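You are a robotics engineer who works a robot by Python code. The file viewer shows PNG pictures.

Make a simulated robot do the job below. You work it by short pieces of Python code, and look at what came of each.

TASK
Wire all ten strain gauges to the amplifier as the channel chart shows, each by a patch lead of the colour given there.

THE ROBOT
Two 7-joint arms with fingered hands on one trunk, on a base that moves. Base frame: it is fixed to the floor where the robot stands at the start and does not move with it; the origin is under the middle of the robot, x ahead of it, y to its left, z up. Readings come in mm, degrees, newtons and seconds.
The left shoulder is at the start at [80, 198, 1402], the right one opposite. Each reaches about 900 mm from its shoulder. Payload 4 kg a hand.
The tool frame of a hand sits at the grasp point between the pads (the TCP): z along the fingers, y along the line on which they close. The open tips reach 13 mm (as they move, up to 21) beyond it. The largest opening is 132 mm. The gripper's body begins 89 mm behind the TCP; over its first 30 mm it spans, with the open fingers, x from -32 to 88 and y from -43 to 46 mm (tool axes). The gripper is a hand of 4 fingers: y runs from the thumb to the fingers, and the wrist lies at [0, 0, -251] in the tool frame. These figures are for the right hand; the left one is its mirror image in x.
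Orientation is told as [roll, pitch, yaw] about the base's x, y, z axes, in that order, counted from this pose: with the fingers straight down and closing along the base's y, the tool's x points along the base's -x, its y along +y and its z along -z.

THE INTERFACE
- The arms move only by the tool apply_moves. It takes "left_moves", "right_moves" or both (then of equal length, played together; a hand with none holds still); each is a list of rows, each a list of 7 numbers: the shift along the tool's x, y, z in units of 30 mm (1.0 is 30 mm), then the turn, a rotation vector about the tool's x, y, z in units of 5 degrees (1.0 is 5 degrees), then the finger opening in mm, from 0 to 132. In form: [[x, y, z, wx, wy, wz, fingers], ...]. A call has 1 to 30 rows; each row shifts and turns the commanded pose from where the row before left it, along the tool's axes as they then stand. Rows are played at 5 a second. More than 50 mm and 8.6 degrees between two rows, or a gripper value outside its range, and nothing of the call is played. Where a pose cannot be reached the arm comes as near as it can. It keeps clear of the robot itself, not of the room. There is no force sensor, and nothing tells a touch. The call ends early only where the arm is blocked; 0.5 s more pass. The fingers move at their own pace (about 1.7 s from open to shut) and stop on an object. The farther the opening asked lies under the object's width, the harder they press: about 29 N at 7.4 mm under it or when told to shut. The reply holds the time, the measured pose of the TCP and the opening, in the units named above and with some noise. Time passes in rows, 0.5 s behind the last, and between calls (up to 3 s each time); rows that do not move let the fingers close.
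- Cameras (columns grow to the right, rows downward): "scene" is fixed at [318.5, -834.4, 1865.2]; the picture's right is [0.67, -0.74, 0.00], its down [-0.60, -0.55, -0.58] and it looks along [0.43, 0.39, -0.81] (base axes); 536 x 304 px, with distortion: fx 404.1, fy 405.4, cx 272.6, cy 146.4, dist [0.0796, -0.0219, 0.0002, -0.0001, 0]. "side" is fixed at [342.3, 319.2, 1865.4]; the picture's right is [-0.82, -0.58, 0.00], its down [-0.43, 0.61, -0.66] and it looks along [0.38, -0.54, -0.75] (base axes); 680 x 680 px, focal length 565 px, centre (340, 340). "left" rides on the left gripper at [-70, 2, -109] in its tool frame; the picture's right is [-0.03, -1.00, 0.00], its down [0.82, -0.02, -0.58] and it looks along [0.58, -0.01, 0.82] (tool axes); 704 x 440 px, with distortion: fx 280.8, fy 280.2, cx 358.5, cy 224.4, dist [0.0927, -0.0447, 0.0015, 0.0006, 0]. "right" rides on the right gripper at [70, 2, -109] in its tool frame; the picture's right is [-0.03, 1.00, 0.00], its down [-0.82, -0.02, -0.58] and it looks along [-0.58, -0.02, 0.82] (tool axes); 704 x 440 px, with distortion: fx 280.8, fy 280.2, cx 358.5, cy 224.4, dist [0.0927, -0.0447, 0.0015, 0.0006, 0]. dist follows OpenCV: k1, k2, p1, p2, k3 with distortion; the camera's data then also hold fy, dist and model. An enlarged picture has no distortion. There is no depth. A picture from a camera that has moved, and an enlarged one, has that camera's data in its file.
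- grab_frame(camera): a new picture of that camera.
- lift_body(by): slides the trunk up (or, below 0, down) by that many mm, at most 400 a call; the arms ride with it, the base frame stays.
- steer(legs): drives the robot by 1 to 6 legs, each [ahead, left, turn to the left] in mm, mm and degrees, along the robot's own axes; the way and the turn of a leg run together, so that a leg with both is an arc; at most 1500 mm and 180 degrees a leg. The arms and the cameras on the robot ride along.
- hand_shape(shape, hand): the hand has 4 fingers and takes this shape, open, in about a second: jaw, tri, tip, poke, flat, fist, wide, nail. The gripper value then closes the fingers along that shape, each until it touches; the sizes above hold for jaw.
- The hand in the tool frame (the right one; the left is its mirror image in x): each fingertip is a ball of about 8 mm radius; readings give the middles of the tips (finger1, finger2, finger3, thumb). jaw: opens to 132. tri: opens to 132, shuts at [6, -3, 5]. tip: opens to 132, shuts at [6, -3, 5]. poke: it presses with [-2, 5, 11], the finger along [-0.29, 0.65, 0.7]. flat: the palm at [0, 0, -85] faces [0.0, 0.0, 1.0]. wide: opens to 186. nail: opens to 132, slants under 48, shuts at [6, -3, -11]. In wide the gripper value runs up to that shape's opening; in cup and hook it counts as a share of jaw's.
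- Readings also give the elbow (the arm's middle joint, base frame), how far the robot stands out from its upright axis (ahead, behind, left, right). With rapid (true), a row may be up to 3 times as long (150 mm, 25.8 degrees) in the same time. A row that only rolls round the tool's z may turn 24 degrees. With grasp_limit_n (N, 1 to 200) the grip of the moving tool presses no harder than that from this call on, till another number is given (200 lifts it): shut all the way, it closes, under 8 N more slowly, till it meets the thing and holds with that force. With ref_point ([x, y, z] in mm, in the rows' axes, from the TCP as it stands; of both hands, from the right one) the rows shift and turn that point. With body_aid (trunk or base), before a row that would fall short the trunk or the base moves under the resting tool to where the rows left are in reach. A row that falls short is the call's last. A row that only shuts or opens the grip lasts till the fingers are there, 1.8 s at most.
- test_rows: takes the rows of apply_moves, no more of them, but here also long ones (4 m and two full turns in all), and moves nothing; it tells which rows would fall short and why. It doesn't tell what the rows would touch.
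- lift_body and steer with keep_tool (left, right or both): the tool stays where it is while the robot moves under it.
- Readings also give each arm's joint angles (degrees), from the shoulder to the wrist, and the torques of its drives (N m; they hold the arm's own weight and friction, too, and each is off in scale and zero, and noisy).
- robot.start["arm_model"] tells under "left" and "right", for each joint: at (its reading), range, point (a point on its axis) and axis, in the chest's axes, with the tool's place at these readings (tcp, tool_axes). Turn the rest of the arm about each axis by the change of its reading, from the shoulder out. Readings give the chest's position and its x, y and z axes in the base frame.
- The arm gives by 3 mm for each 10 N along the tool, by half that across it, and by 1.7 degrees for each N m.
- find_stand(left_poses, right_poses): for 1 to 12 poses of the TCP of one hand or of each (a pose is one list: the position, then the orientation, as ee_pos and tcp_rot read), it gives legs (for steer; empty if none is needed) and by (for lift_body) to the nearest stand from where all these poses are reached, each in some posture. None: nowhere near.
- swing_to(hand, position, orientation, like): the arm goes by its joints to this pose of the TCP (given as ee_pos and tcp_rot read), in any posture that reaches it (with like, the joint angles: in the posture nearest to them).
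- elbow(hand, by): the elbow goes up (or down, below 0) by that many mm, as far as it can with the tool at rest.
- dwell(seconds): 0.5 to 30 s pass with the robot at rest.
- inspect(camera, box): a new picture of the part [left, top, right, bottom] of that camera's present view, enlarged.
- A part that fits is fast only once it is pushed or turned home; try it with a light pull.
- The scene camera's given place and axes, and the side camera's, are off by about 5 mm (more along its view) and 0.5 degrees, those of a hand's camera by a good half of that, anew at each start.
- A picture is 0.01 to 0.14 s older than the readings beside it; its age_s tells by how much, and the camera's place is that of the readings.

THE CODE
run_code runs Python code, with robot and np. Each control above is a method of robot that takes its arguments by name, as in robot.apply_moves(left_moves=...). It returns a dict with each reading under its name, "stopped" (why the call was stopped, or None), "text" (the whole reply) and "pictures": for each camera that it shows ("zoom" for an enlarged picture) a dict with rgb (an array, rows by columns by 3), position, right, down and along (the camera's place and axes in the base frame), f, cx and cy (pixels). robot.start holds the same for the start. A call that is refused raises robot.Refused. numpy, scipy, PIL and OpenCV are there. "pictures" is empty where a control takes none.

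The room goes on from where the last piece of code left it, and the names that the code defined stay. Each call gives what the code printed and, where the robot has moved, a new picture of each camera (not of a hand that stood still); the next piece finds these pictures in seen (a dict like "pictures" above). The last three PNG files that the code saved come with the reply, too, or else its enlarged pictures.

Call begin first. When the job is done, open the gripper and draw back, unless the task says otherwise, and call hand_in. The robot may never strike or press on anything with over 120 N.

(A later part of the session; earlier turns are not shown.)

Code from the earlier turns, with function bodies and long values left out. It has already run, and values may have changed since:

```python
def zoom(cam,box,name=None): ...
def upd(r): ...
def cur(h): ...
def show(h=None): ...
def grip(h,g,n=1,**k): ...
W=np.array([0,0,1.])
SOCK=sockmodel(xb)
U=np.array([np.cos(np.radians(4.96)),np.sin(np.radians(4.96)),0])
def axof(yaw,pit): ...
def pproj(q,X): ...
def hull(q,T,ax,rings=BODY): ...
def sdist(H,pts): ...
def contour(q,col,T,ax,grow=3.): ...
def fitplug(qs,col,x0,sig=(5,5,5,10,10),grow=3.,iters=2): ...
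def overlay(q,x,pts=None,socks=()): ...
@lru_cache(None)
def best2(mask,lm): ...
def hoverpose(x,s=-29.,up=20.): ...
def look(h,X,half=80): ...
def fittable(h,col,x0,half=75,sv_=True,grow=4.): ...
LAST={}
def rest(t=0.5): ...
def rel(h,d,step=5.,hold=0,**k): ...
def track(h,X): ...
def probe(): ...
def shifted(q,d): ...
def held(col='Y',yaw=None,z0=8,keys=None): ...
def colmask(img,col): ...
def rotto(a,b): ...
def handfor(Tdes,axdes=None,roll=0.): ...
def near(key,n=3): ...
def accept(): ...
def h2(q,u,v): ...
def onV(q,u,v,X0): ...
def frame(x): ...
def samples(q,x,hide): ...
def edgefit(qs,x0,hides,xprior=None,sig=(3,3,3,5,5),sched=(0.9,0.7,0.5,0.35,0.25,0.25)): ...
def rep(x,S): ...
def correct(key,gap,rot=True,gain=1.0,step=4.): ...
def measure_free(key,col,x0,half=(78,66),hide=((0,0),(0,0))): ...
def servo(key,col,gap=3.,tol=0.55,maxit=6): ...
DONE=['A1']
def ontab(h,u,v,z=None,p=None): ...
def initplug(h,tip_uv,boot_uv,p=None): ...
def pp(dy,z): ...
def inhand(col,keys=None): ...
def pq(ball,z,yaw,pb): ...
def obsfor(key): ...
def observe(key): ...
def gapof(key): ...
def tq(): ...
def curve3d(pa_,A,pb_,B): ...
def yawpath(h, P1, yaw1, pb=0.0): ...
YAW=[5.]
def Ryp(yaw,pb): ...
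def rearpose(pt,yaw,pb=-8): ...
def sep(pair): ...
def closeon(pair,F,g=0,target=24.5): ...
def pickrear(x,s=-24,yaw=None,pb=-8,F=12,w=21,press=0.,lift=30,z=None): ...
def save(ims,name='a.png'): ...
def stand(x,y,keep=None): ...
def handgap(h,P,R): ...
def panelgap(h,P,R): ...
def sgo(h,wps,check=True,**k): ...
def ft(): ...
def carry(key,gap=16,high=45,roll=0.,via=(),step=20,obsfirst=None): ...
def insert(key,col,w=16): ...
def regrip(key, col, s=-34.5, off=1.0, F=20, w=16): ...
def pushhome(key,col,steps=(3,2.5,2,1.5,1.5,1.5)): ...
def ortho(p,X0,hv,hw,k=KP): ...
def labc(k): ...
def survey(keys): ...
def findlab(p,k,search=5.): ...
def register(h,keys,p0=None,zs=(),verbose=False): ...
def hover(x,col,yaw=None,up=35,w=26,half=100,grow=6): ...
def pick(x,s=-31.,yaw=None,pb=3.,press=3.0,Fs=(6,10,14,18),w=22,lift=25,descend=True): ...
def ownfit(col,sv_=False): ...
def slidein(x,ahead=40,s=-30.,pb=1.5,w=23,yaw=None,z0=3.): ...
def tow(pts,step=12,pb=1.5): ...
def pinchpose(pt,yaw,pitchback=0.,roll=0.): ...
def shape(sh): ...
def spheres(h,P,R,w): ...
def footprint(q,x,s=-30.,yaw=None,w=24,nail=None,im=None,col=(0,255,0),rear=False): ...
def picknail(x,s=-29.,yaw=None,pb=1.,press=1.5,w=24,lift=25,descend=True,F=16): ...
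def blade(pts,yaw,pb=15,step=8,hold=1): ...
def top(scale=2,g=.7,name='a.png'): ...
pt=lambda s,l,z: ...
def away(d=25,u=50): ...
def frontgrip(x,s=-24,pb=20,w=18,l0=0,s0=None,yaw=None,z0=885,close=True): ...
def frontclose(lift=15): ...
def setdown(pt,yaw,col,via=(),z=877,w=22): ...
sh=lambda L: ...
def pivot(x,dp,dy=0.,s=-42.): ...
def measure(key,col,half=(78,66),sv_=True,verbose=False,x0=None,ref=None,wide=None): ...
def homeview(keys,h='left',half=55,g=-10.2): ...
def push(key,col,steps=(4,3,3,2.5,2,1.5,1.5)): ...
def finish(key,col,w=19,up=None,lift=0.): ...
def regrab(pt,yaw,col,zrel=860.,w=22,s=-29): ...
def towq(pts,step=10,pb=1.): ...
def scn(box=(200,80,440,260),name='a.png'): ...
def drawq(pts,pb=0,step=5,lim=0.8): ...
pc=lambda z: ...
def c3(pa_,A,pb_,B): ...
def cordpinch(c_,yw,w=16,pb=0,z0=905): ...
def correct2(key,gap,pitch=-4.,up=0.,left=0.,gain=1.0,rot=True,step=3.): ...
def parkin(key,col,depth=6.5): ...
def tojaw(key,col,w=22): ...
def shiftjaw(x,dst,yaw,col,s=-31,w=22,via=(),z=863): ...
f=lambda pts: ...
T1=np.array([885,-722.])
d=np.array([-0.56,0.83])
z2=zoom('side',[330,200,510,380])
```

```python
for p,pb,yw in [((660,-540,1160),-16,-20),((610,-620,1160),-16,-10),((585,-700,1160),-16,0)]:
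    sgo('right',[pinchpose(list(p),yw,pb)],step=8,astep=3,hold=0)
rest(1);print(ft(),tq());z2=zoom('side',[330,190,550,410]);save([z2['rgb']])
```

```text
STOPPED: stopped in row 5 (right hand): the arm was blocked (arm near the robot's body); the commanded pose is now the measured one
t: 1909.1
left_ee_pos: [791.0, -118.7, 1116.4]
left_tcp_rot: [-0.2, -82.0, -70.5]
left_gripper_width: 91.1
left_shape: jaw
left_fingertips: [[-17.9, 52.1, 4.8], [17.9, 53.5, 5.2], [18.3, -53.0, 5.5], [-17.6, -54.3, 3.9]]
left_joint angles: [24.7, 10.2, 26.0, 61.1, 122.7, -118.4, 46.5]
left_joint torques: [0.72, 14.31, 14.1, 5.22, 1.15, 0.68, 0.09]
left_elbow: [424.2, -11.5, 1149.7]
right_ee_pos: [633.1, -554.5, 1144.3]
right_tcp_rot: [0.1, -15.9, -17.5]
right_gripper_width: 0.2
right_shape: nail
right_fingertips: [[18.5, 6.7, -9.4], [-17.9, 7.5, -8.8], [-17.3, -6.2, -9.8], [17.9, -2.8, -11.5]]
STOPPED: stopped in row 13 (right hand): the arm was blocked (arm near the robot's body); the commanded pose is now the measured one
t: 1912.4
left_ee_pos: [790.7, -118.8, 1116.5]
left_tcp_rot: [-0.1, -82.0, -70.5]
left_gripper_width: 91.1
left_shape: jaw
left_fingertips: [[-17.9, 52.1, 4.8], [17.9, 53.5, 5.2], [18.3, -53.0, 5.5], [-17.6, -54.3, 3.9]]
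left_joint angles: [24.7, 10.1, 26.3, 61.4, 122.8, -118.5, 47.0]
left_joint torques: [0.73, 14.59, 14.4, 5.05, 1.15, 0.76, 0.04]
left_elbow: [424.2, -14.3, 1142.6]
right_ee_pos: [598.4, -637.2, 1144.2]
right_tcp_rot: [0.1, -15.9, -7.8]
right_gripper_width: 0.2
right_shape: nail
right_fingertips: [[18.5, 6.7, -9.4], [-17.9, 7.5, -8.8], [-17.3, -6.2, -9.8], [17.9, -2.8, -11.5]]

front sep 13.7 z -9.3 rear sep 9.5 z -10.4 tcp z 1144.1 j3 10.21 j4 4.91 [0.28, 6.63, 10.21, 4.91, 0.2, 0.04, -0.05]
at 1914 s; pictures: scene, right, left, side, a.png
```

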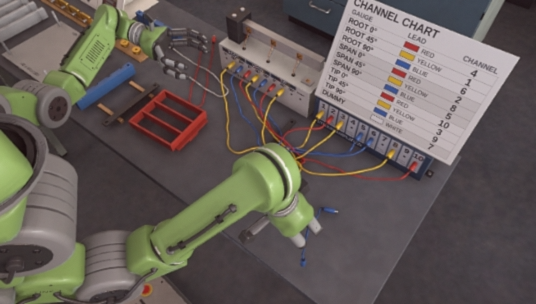

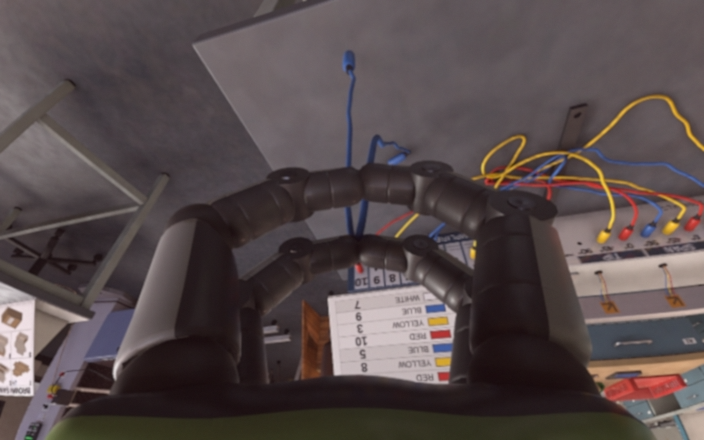

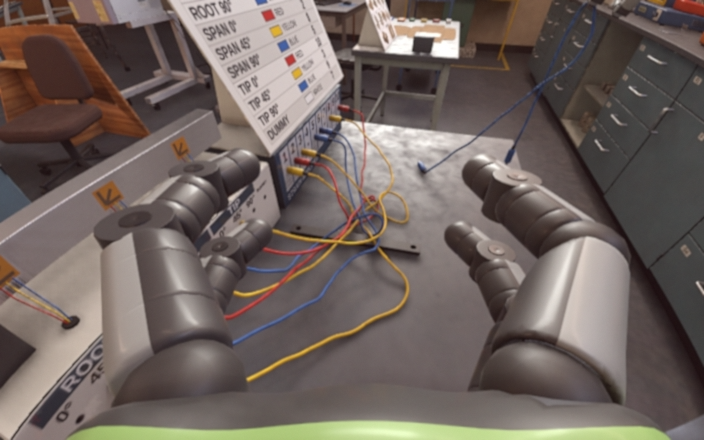

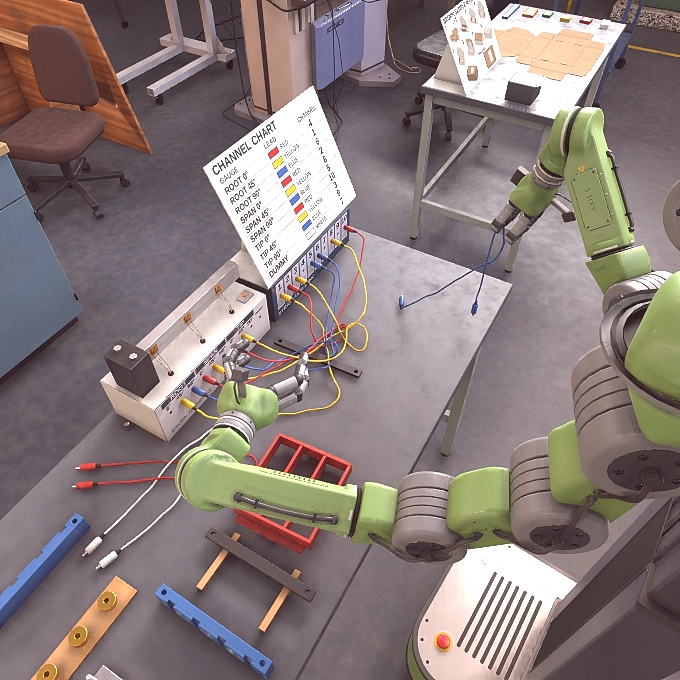

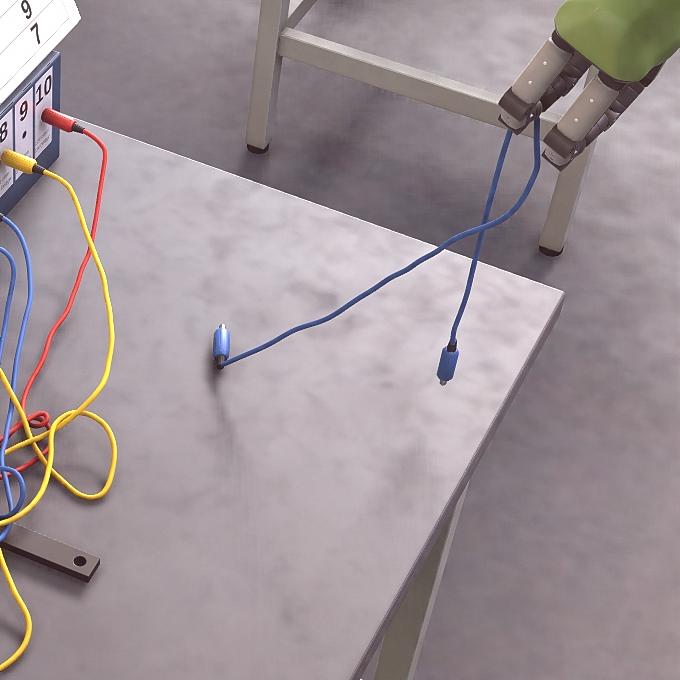

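```python
P,R=cur('left');sgo('left',[(P+[0,130,0],R)],step=20,hold=0)
stand(115,-250,keep='right')
for p,pb,yw in [((600,-570,1160),-16,-10),((630,-480,1160),-16,-25),((665,-440,1142),-12,-35),((655,-395,1115),-6,-40),((645,-345,1075),0,-45),((632,-290,1010),0,-45),((620,-245,935),0,-45),((612,-220,875),0,-45)]:
    sgo('right',[pinchpose(list(p),yw,pb)],step=8,astep=3,hold=0)
YAW[0]=-45;rest(1);print(ft(),tq());z2=zoom('side',[320,230,540,450]);save([z2['rgb']])
```

```text
base [111.6, -247.6, -0.4]
front sep 13.7 z -9.3 rear sep 9.5 z -10.4 tcp z 864.6 j3 10.47 j4 5.06 [-0.06, 18.73, 10.47, 5.06, 0.12, 0.07, -0.07]
at 1943 s; pictures: scene, right, left, side, a.png
```

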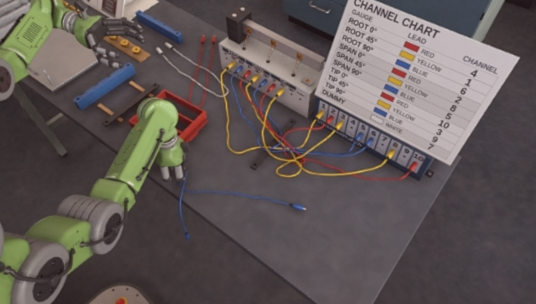

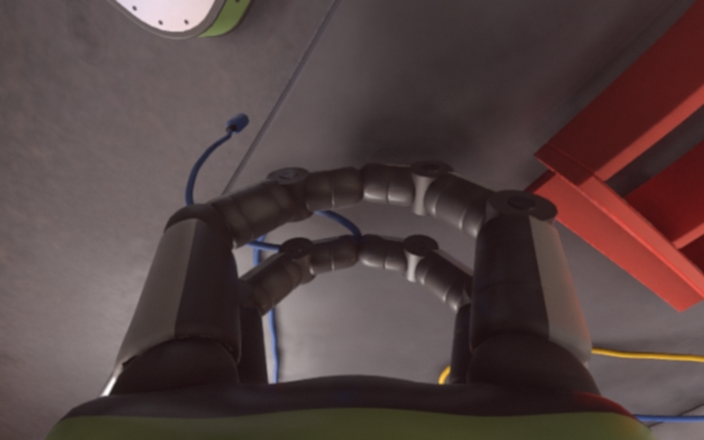

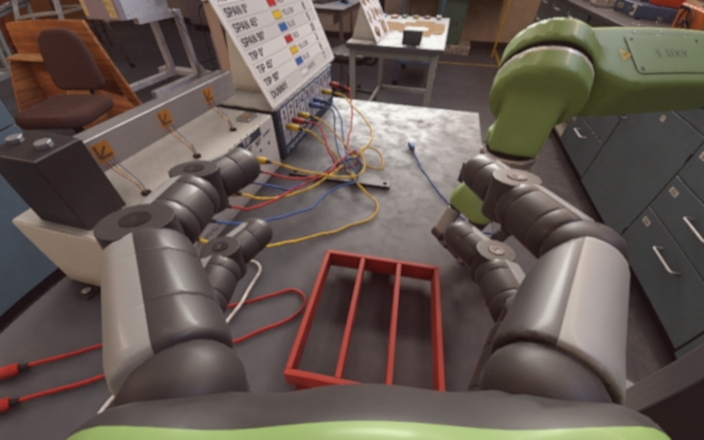

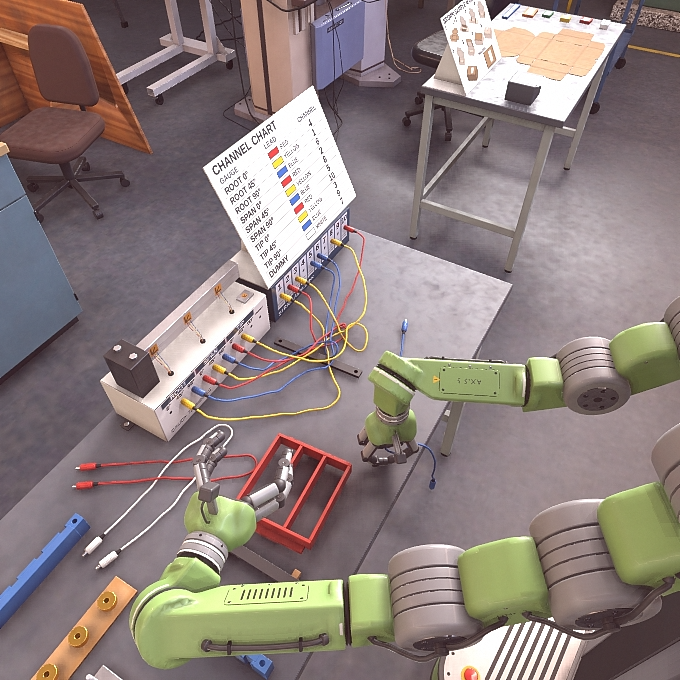

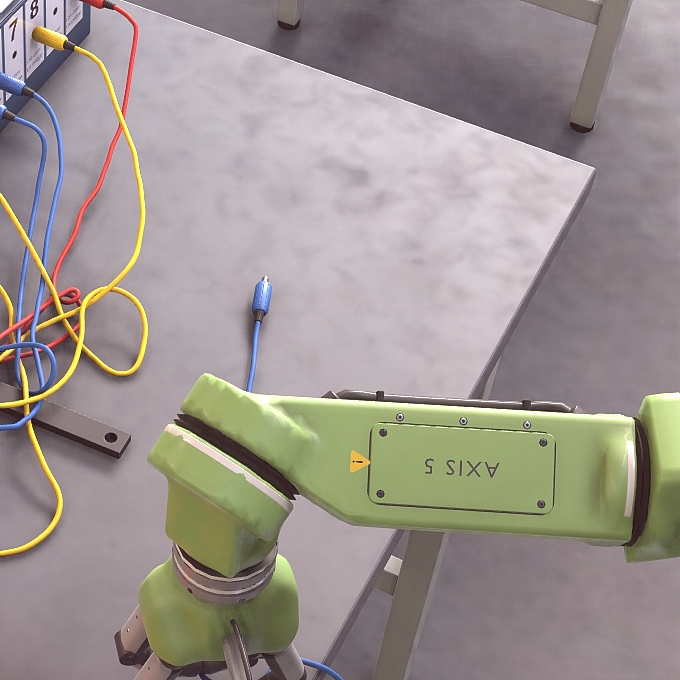

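```python
print(drawq([(650,-228,925,-45),(700,-238,970,-45)],step=7,lim=0.7))
P,R=cur('left');print(P)
stand(300,-210,keep='right');show('left')
print(drawq([(780,-248,990,-45),(850,-250,985,-45),(885,-250,975,-45)],step=7,lim=0.7))
rest(1);z2=zoom('scene',[140,100,340,240]);z1=zoom('side',[280,280,480,480]);save([z2['rgb'],z1['rgb']])
```

```text
(650, -228, 925, -45) sep 13.7/9.5 [0.58, 20.98, 10.54, 5.3, 0.15, -0.05, 0.01]
(700, -238, 970, -45) sep 13.7/9.5 [0.1, 23.14, 11.33, 5.43, -0.04, 0.13, -0.06]
True
[ 698.4   43.7 1117.5]
base [294.9, -204.9, 0.1]
left [884.3, 81.9, 1119.2] [0.1, -82.0, -70.5] w 91.1 q [37.6, 28.7, 18.8, 40.9, 133.2, -137.6, 47.8] el [556.8, 131.4, 1199.6]
base [294.9, -204.9, 0.1] chest [298.7, -204.8, 1432.5] t 1952.5
(780, -248, 990, -45) sep 13.7/9.5 [-0.24, 15.28, 10.82, 4.98, 0.16, -0.02, 0.02]
(850, -250, 985, -45) sep 13.7/9.5 [0.7, 18.31, 11.13, 5.7, 0.04, 0.18, -0.11]
(885, -250, 975, -45) sep 13.7/9.5 [0.41, 21.36, 11.65, 5.56, 0.03, 0.13, -0.06]
True
at 1962 s; pictures: scene, right, left, side, a.png
```

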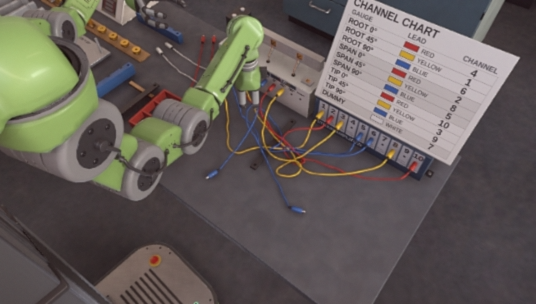

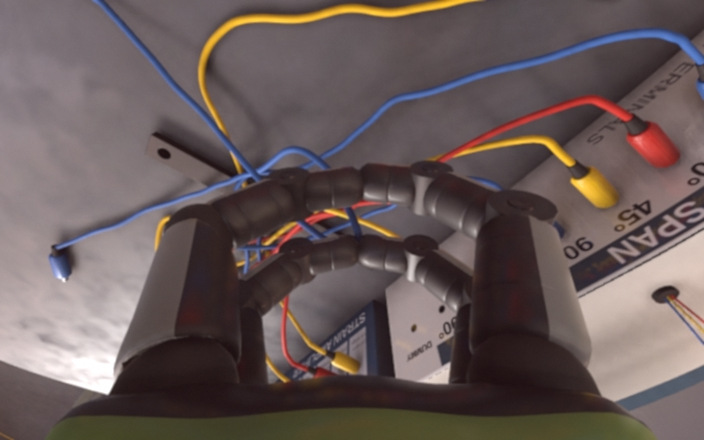

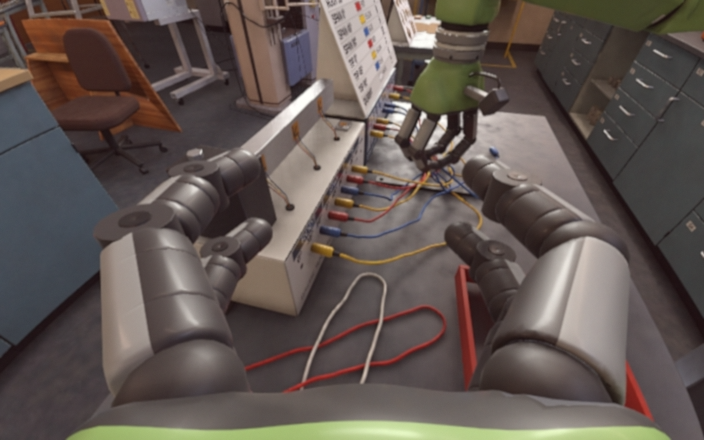

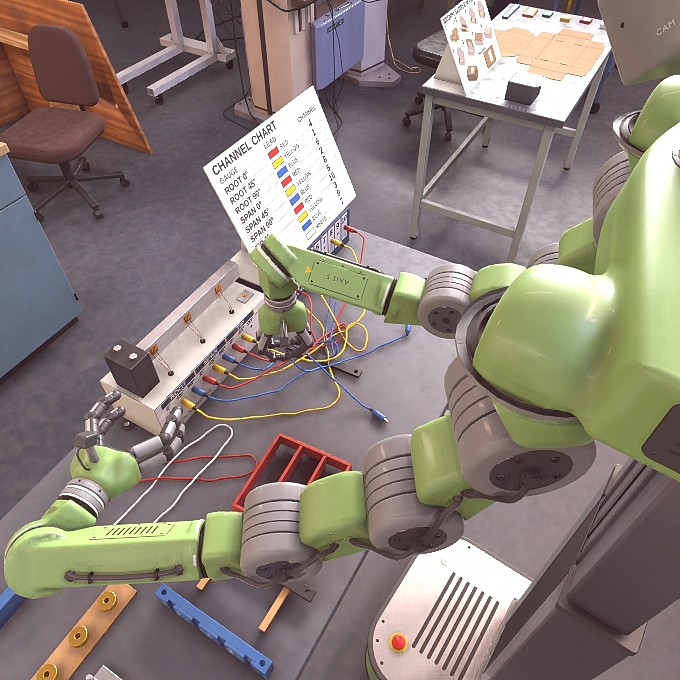

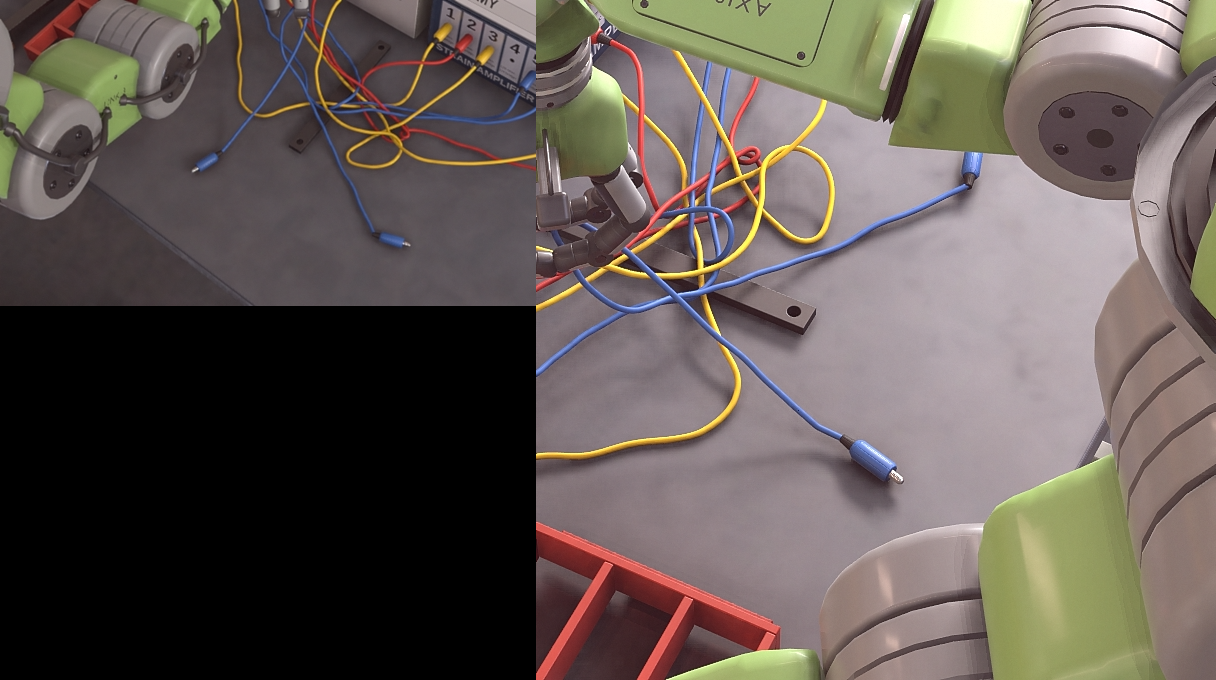

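```python
drawq([(885,-250,935,-45)],step=6)
grip('right',45,2,grasp_limit_n=200);rest(.8)
sgo('right',[pinchpose([885,-250,1000],-45,0)],step=10,hold=1)
upd(robot.lift_body(by=-75,keep_tool='both'))
sgo('right',[pinchpose([790,-400,1010],-30,0)],g=24,step=20,hold=3);YAW[0]=-30
q=top();z1=zoom('side',[250,280,450,480]);save([z1['rgb']],'b.png');show('right')
```

```text
(885, -250, 935, -45) sep 13.7/9.5 [0.29, 22.4, 10.88, 5.38, 0.11, 0.01, -0.06]
right [775.4, -391.8, 1002.1] [0.1, 0.1, -30.0] w 23.4 q [-1.7, -20.3, 78.0, 56.8, 116.7, 152.0, 58.3] el [478.9, -400.6, 1161.7]
base [294.7, -204.9, 0.1] chest [298.4, -204.7, 1378.3] t 1974.2
at 1974 s; pictures: scene, right, side, a.png, b.png
```

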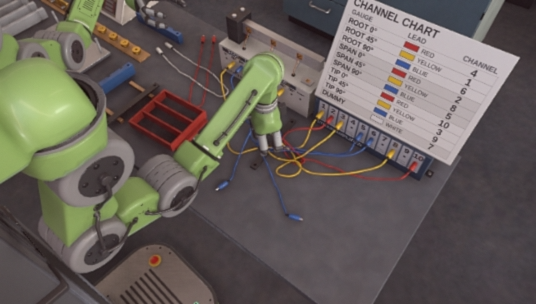

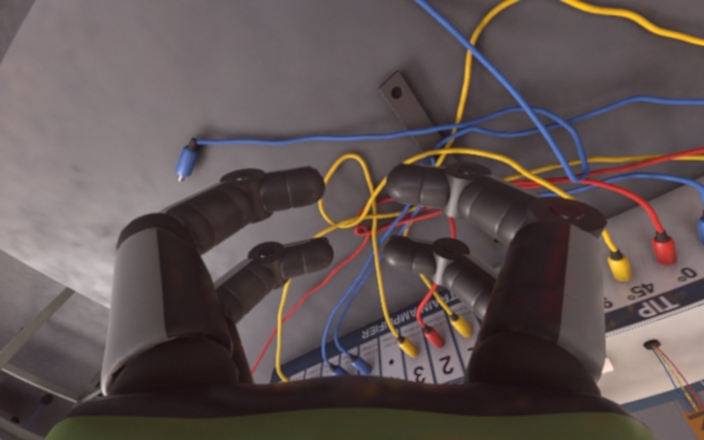

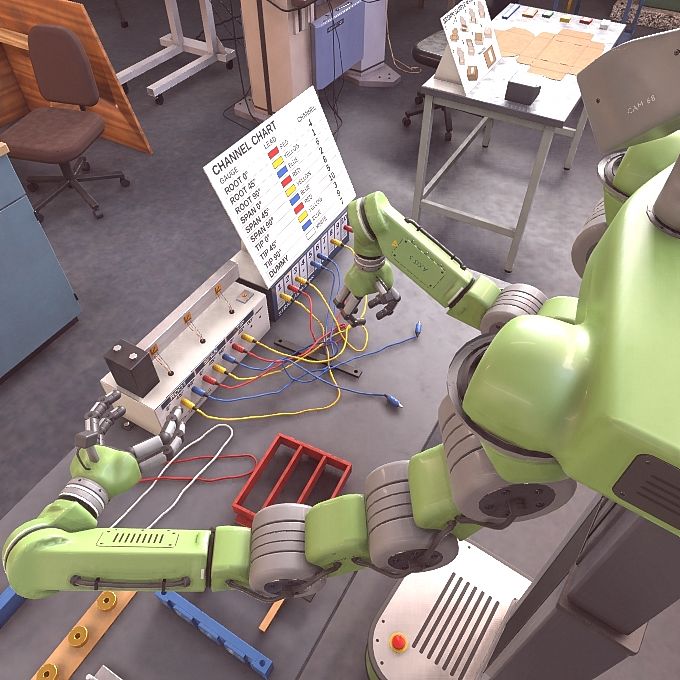

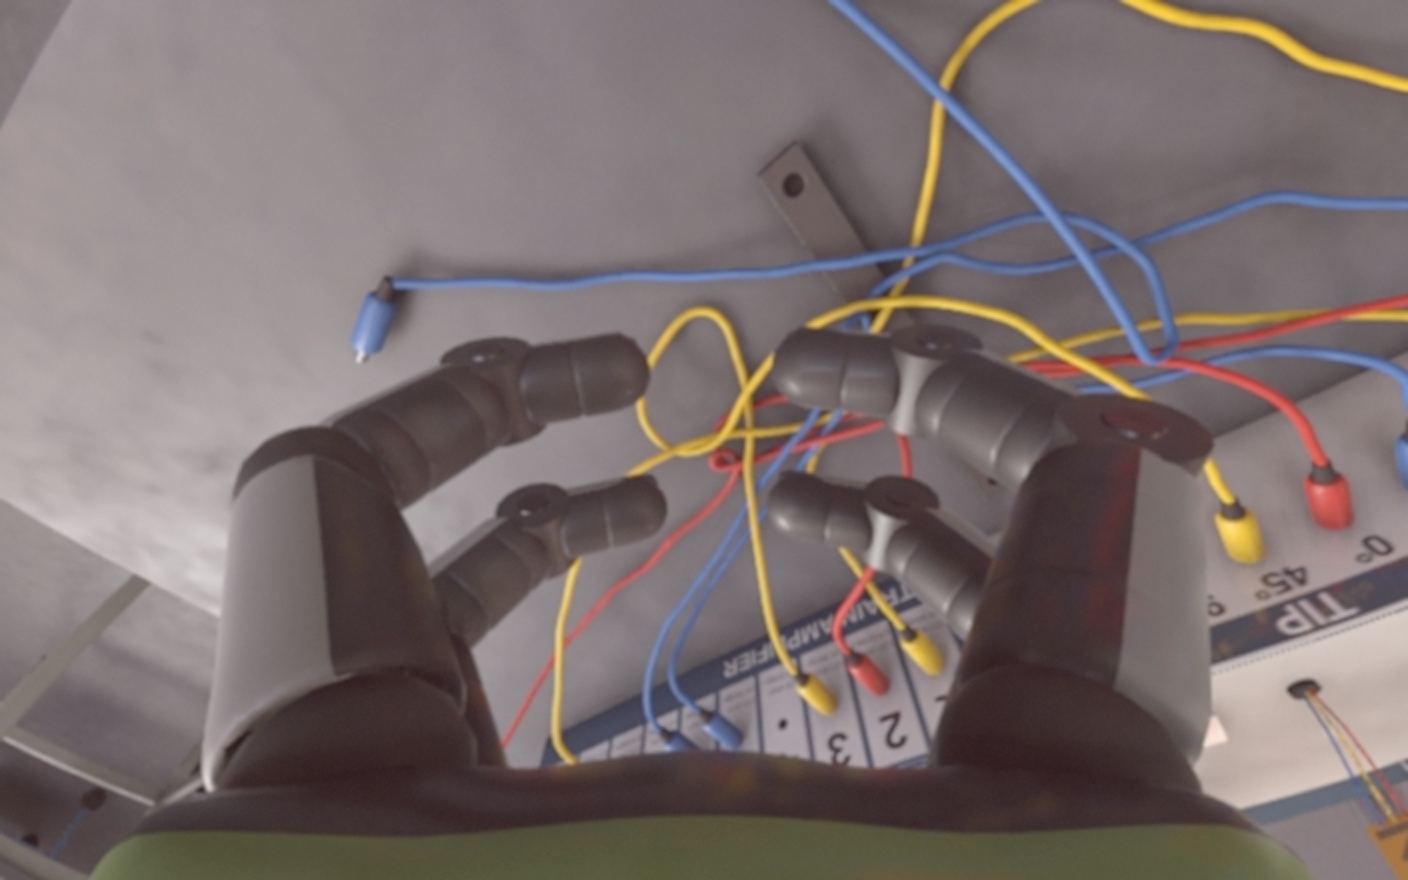

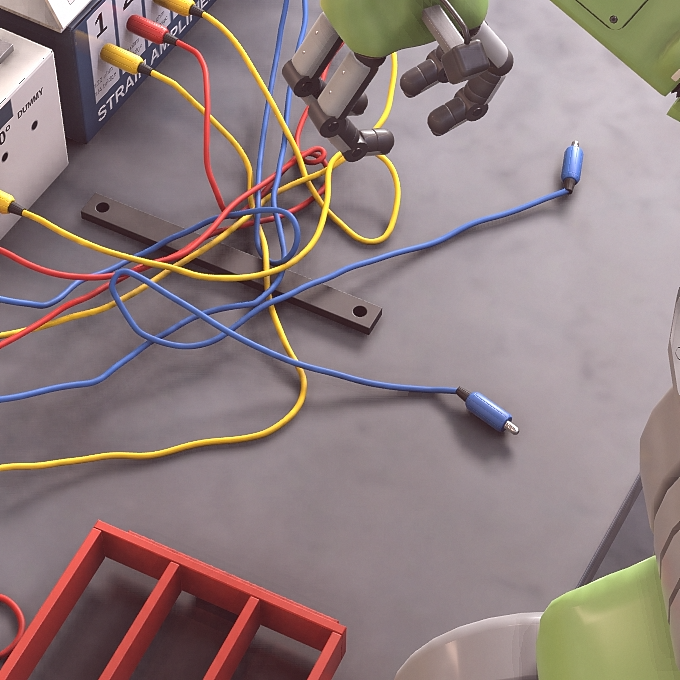

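```python
upd(robot.lift_body(by=-20,keep_tool='both'))
x0=initplug('right',(180,181),(194,139),q);print(x0)
stand(260,-240,keep='both')
x=hover(x0,'B',up=45,w=22,grow=7,half=90)
print(frontgrip(x,s=-28,pb=18,w=22))
x=setdown([760,-605],-80,'B',via=[(742,-565,874,-60)],z=873);print(x)
```

```text
[ 732.14 -571.07  855.2   -64.93    0.  ]
base [263.2, -240.1, 0.2]
table fit [ 731.76 -569.03  855.2   -66.33   -0.  ] [62.]
front sep 37.4 z -10.9 rear sep 38.0 z -10.6 tcp z 856.4 j3 10.26 j4 5.54
front sep 23.6 z -11.9 rear sep 11.3 z -12.2 tcp z 869.1 j3 10.33 j4 5.2
True
front sep 23.6 z -11.9 rear sep 11.3 z -12.2 tcp z 866.3 j3 10.94 j4 5.4
table fit [ 765.06 -631.87  855.2   -79.79    0.  ] [50.]
table fit [ 763.25 -633.51  855.2   -80.04    0.  ] [45.]
[ 763.25 -633.51  855.2   -80.04    0.  ]
at 1998 s; pictures: scene, right, side, a.png
```

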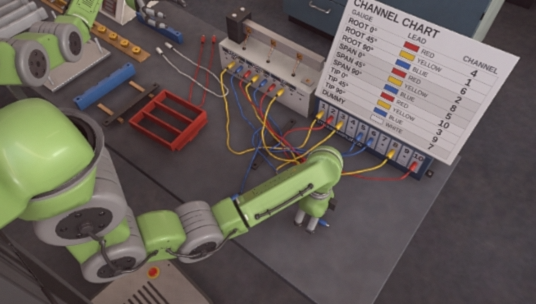

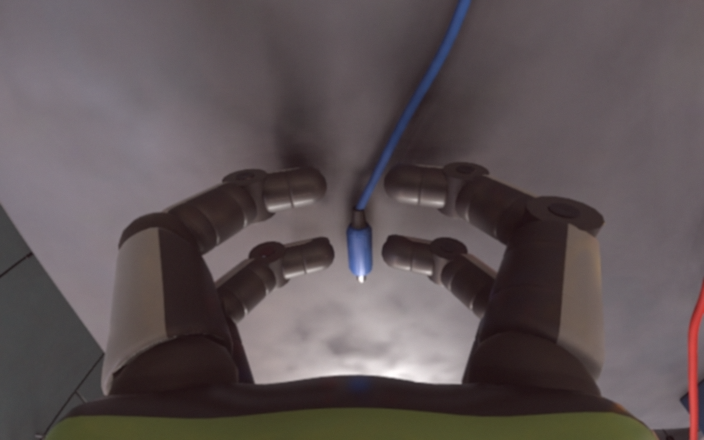

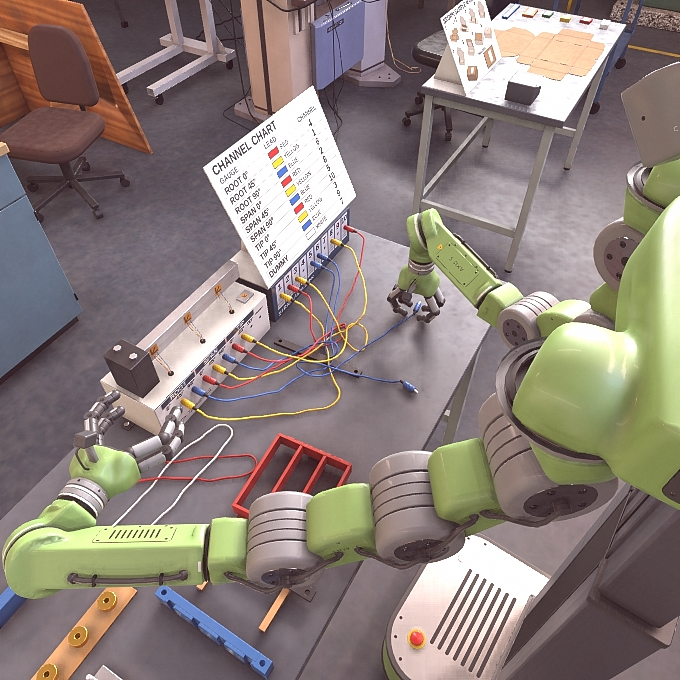

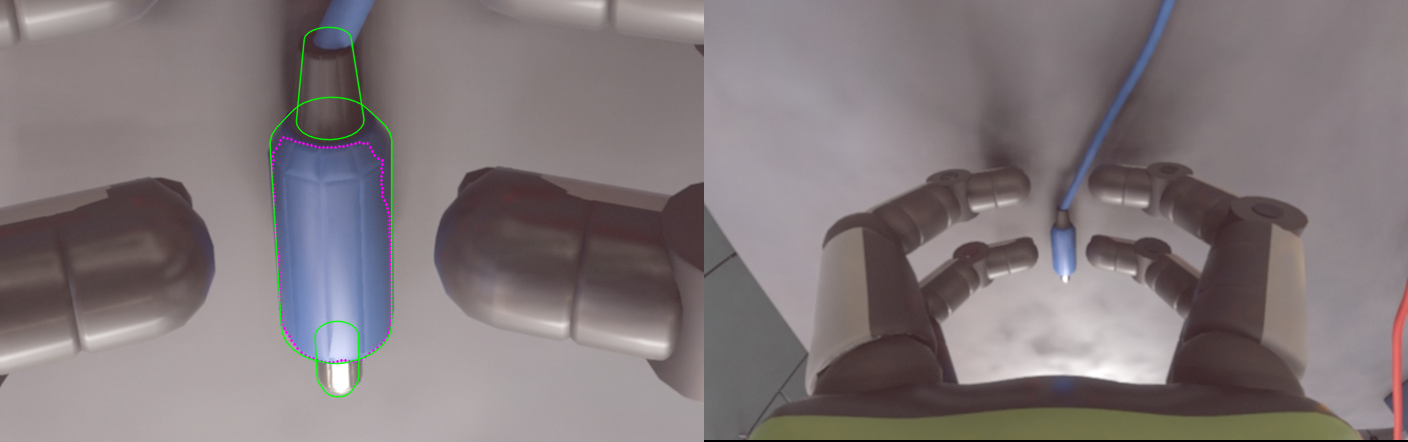

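```python
grip('right',28,2)
ok=picknail(x,s=-31,yaw=x[3]-3,w=28,descend=False);print(ok)
if ok:
    towq([(765,-600,930,-65),(820,-560,1000,-35)],pb=0,step=12)
    stand(400,-240,keep='both')
    towq([(880,-450,1015,-5),(895,-330,1005,5)],pb=0,step=12)
    P_,R_=obsfor('G7');sgo('left',[(P_-25*U+50*W,R_)],step=20,hold=0)
    carry('G9',roll=22,high=40,obsfirst=False); measure('G9','B')
```

```text
down front sep 44.2 z -10.9 rear sep 43.5 z -10.5 tcp z 848.0 j3 9.99 j4 5.12
5N front sep 24.0 z -11.1 rear sep 14.1 z -10.6 tcp z 847.7 j3 10.36 j4 5.01
9N front sep 24.1 z -10.9 rear sep 13.5 z -10.9 tcp z 847.7 j3 10.11 j4 5.3
up front sep 24.1 z -10.9 rear sep 13.5 z -10.9 tcp z 871.9 j3 10.92 j4 5.01
firm front sep 23.0 z -11.8 rear sep 11.5 z -11.8 tcp z 872.0 j3 10.74 j4 5.15
True
(765, -600, 930, -65) sep 23.0/11.0 [0.22, 16.26, 10.76, 5.49, 0.04, 0.06, 0.01]
(820, -560, 1000, -35) sep 23.0/11.0 [-0.24, 18.9, 11.6, 5.42, 0.03, 0.09, 0.06]
base [372.0, -245.7, -0.0]
(880, -450, 1015, -5) sep 23.0/11.0 [0.31, 13.21, 12.03, 5.75, -0.01, 0.1, -0.05]
(895, -330, 1005, 5) sep 23.0/11.0 [0.44, 15.09, 11.43, 5.2, 0.15, -0.09, -0.01]
left [905.2, -140.7, 974.8] [-0.2, -81.9, -69.6] w 91.1 q [20.2, 2.5, 13.3, 76.0, 117.6, -110.2, 37.4] el [529.5, -15.6, 1038.8]
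base [371.9, -245.7, -0.0] chest [372.3, -241.0, 1356.8] t 2024.3
front sep 23.0 z -11.8 rear sep 9.0 z -12.0 tcp z 911.7 j3 11.14 j4 5.29
G9 gap 16.23 left -0.09 up 0.07 yaw 1.82 pitch -1.23 [[52, 10, 19], [31, 25, 33]] tip/tool [-49.1   0.5  -7.1] socks G9 5 / g8G9g9G10g10 7
at 2026 s; pictures: scene, right, left, side, a.png
```

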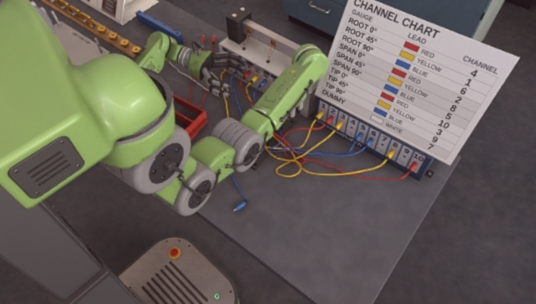

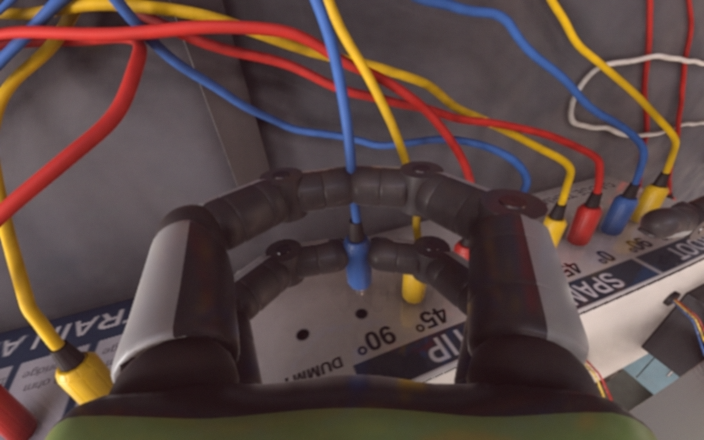

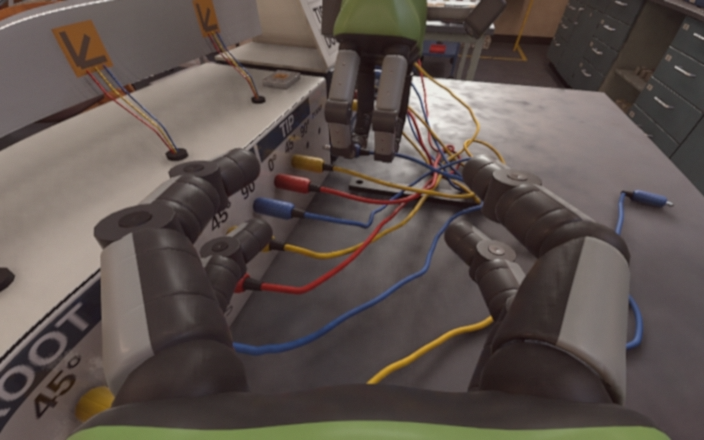

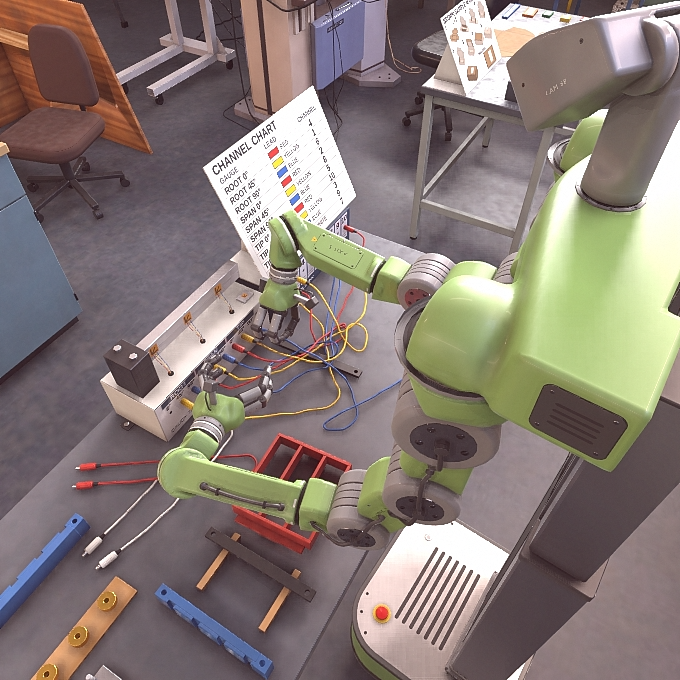

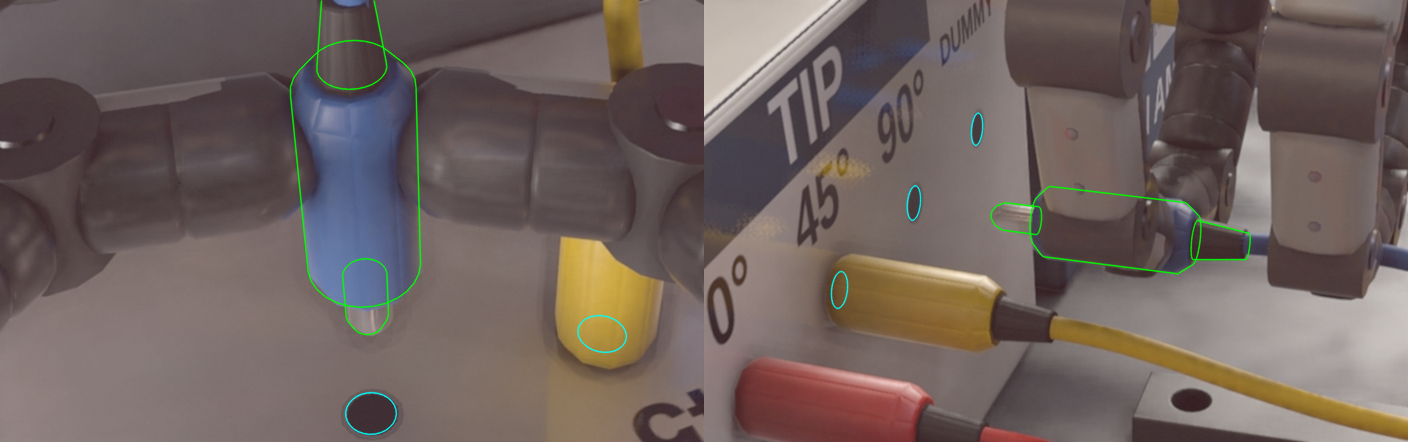

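```python
ok=parkin('G9','B');print(ok)
if ok:
    x=tojaw('G9','B')
```

```text
G9 gap 8.24 left 1.06 up -0.87 yaw 0.26 pitch -1.05 [[44, 9, 22], [26, 24, 34]] tip/tool [-49.3   0.4  -6.5] socks G9 7 / g8G9g9 5
G9 gap 2.18 left 1.10 up 0.16 yaw 0.07 pitch 0.24 [[51, 9, 26], [26, 19, 33]] tip/tool [-49.4   0.6  -6.7] socks  5 / g8G9g9 4
G9 gap 3.20 left 0.10 up 0.50 yaw -0.14 pitch 0.15 [[50, 10, 25], [26, 18, 33]] tip/tool [-49.4   0.4  -6.6] socks  5 / g8G9g9 4
G9 gap -1.80 left -0.08 up 0.42 yaw 0.10 pitch -0.55 [[57, 0, 26], [18, 6, 33]] tip/tool [-49.1   0.5  -6.5] socks  4 / g7g8g9 3
    cmd 4.0 j6 -0.41 sep 23.0
G9 gap -3.49 left 0.06 up 0.70 yaw 1.06 pitch 0.51 [[56, 0, 18], [20, 0, 32]] tip/tool [-48.5   1.1  -6.9] socks  4 / g7g8 2
    cmd 7.0 j6 -1.05 sep 23.0
G9 gap -4.97 left -0.03 up 0.59 yaw -0.01 pitch -0.37 [[51, 0, 23], [15, 0, 33]] tip/tool [-48.2   0.5  -6.7] socks  4 / g7g8 2
    cmd 9.5 j6 -1.82 sep 23.0
G9 gap -5.42 left 0.19 up 0.47 yaw 0.76 pitch 0.29 [[56, 0, 17], [16, 0, 33]] tip/tool [-48.3   0.9  -6.8] socks  4 / g7g8 2
    cmd 11.5 j6 -2.03 sep 23.0
G9 gap -8.47 left 0.20 up 0.63 yaw 0.30 pitch 0.76 [[59, 0, 16], [12, 0, 34]] tip/tool [-48.4   0.7  -7.2] socks  4 / g7g8 2
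    cmd 13.0 j6 -1.36 sep 23.0
True
G9 gap -9.14 left 0.46 up -0.17 yaw 0.55 pitch -3.71 | gap -8.91 left -0.11 up 0.88 yaw -0.58 pitch -0.71 [[99, 0, 21], [94, 0, 34]]
at 2044 s; pictures: scene, right, side, a.png
```

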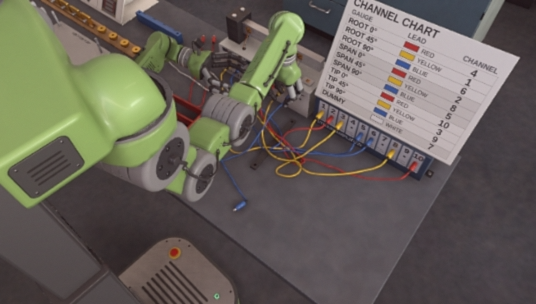

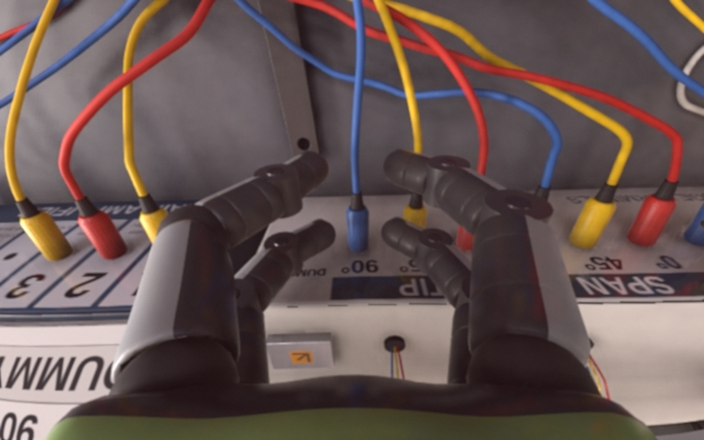

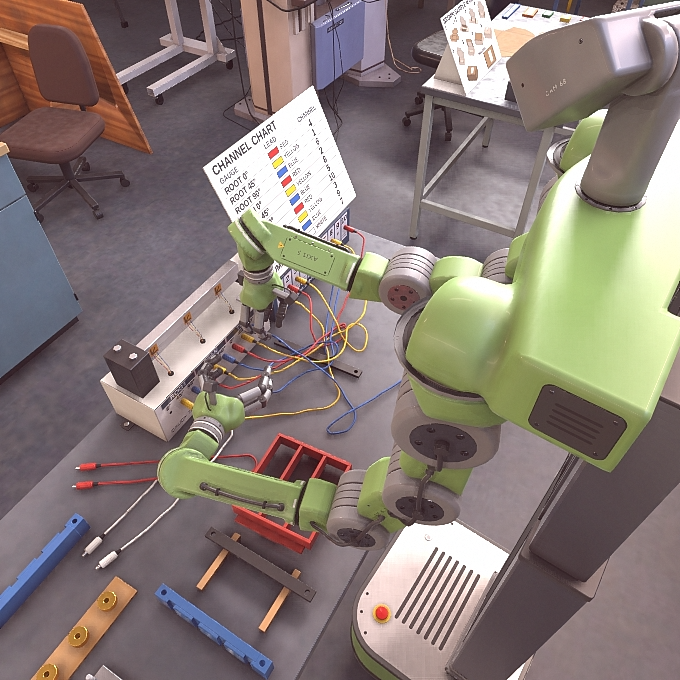

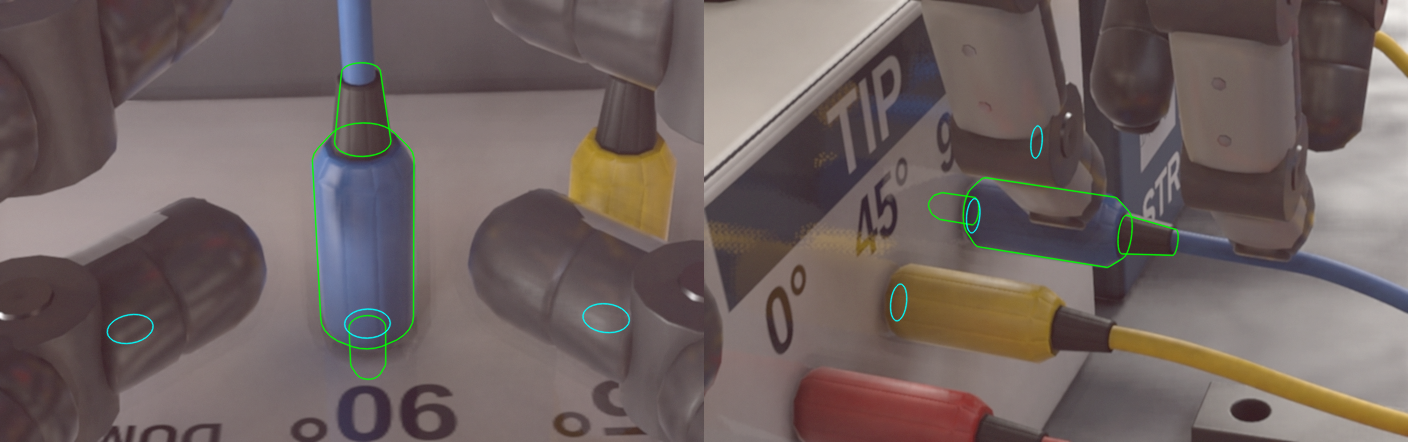

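```python
def seat(key,col,F=20,w=18,d=7.0,s=-32.5):
    regrip(key,col,s=s,F=F);x=LAST['x'];g0=gapof(key)
    lev=np.clip(22*np.sin(np.radians(x[4])),-1.2,1.2)*W
    dd=d+max(0,g0+10.2)
    rel('right',dd*U+lev,step=1.8,hold=1);measure(key,col,sv_=False);print('   push j6',tq()[5],ft())
    rel('right',-(d-1.0)*U,step=3,hold=0);grip('right',w,2,grasp_limit_n=200)
    P,R=cur('right');rel('right',-4*U-26*R[:,2],step=6,hold=1)
    return measure_free(key,col,[*(SOCK[key]+10.2*U),5,0])
grip('right',18,2);x=seat('G9','B');DONE.append('G9')
```

```text
G9 gap -9.05 left 0.48 up -0.30 yaw -0.01 pitch -3.54 | gap -8.80 left 0.10 up 0.82 yaw -0.47 pitch -0.91 [[94, 0, 26], [20, 0, 29]]
  pinch in tool [-17.61   0.79   5.44]
   front sep 22.8 z 4.2 rear sep 14.0 z 5.8 tcp z 924.8 j3 11.97 j4 5.49
G9 gap -9.56 left 0.09 up -0.31 yaw -0.58 pitch -1.88 [[61, 0, 31], [20, 0, 33]] tip/tool [-50.7  -0.2   5.9] socks  5 / g7g8 2
G9 gap -10.25 left 0.40 up -0.11 yaw 0.85 pitch -0.40 [[63, 0, 22], [20, 0, 32]] tip/tool [-50.    0.    4.6] socks  5 / g7g8 2
   push j6 -3.35 front sep 22.3 z 3.8 rear sep 14.0 z 5.8 tcp z 922.5 j3 13.18 j4 7.04
G9 gap -11.35 left 0.33 up -2.09 yaw 0.78 pitch -1.76 | gap -10.70 left -0.21 up -2.79 yaw -0.78 pitch -3.71 [[86, 0, 26], [34, 0, 21]]
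at 2055 s; pictures: scene, right, side, a.png
```

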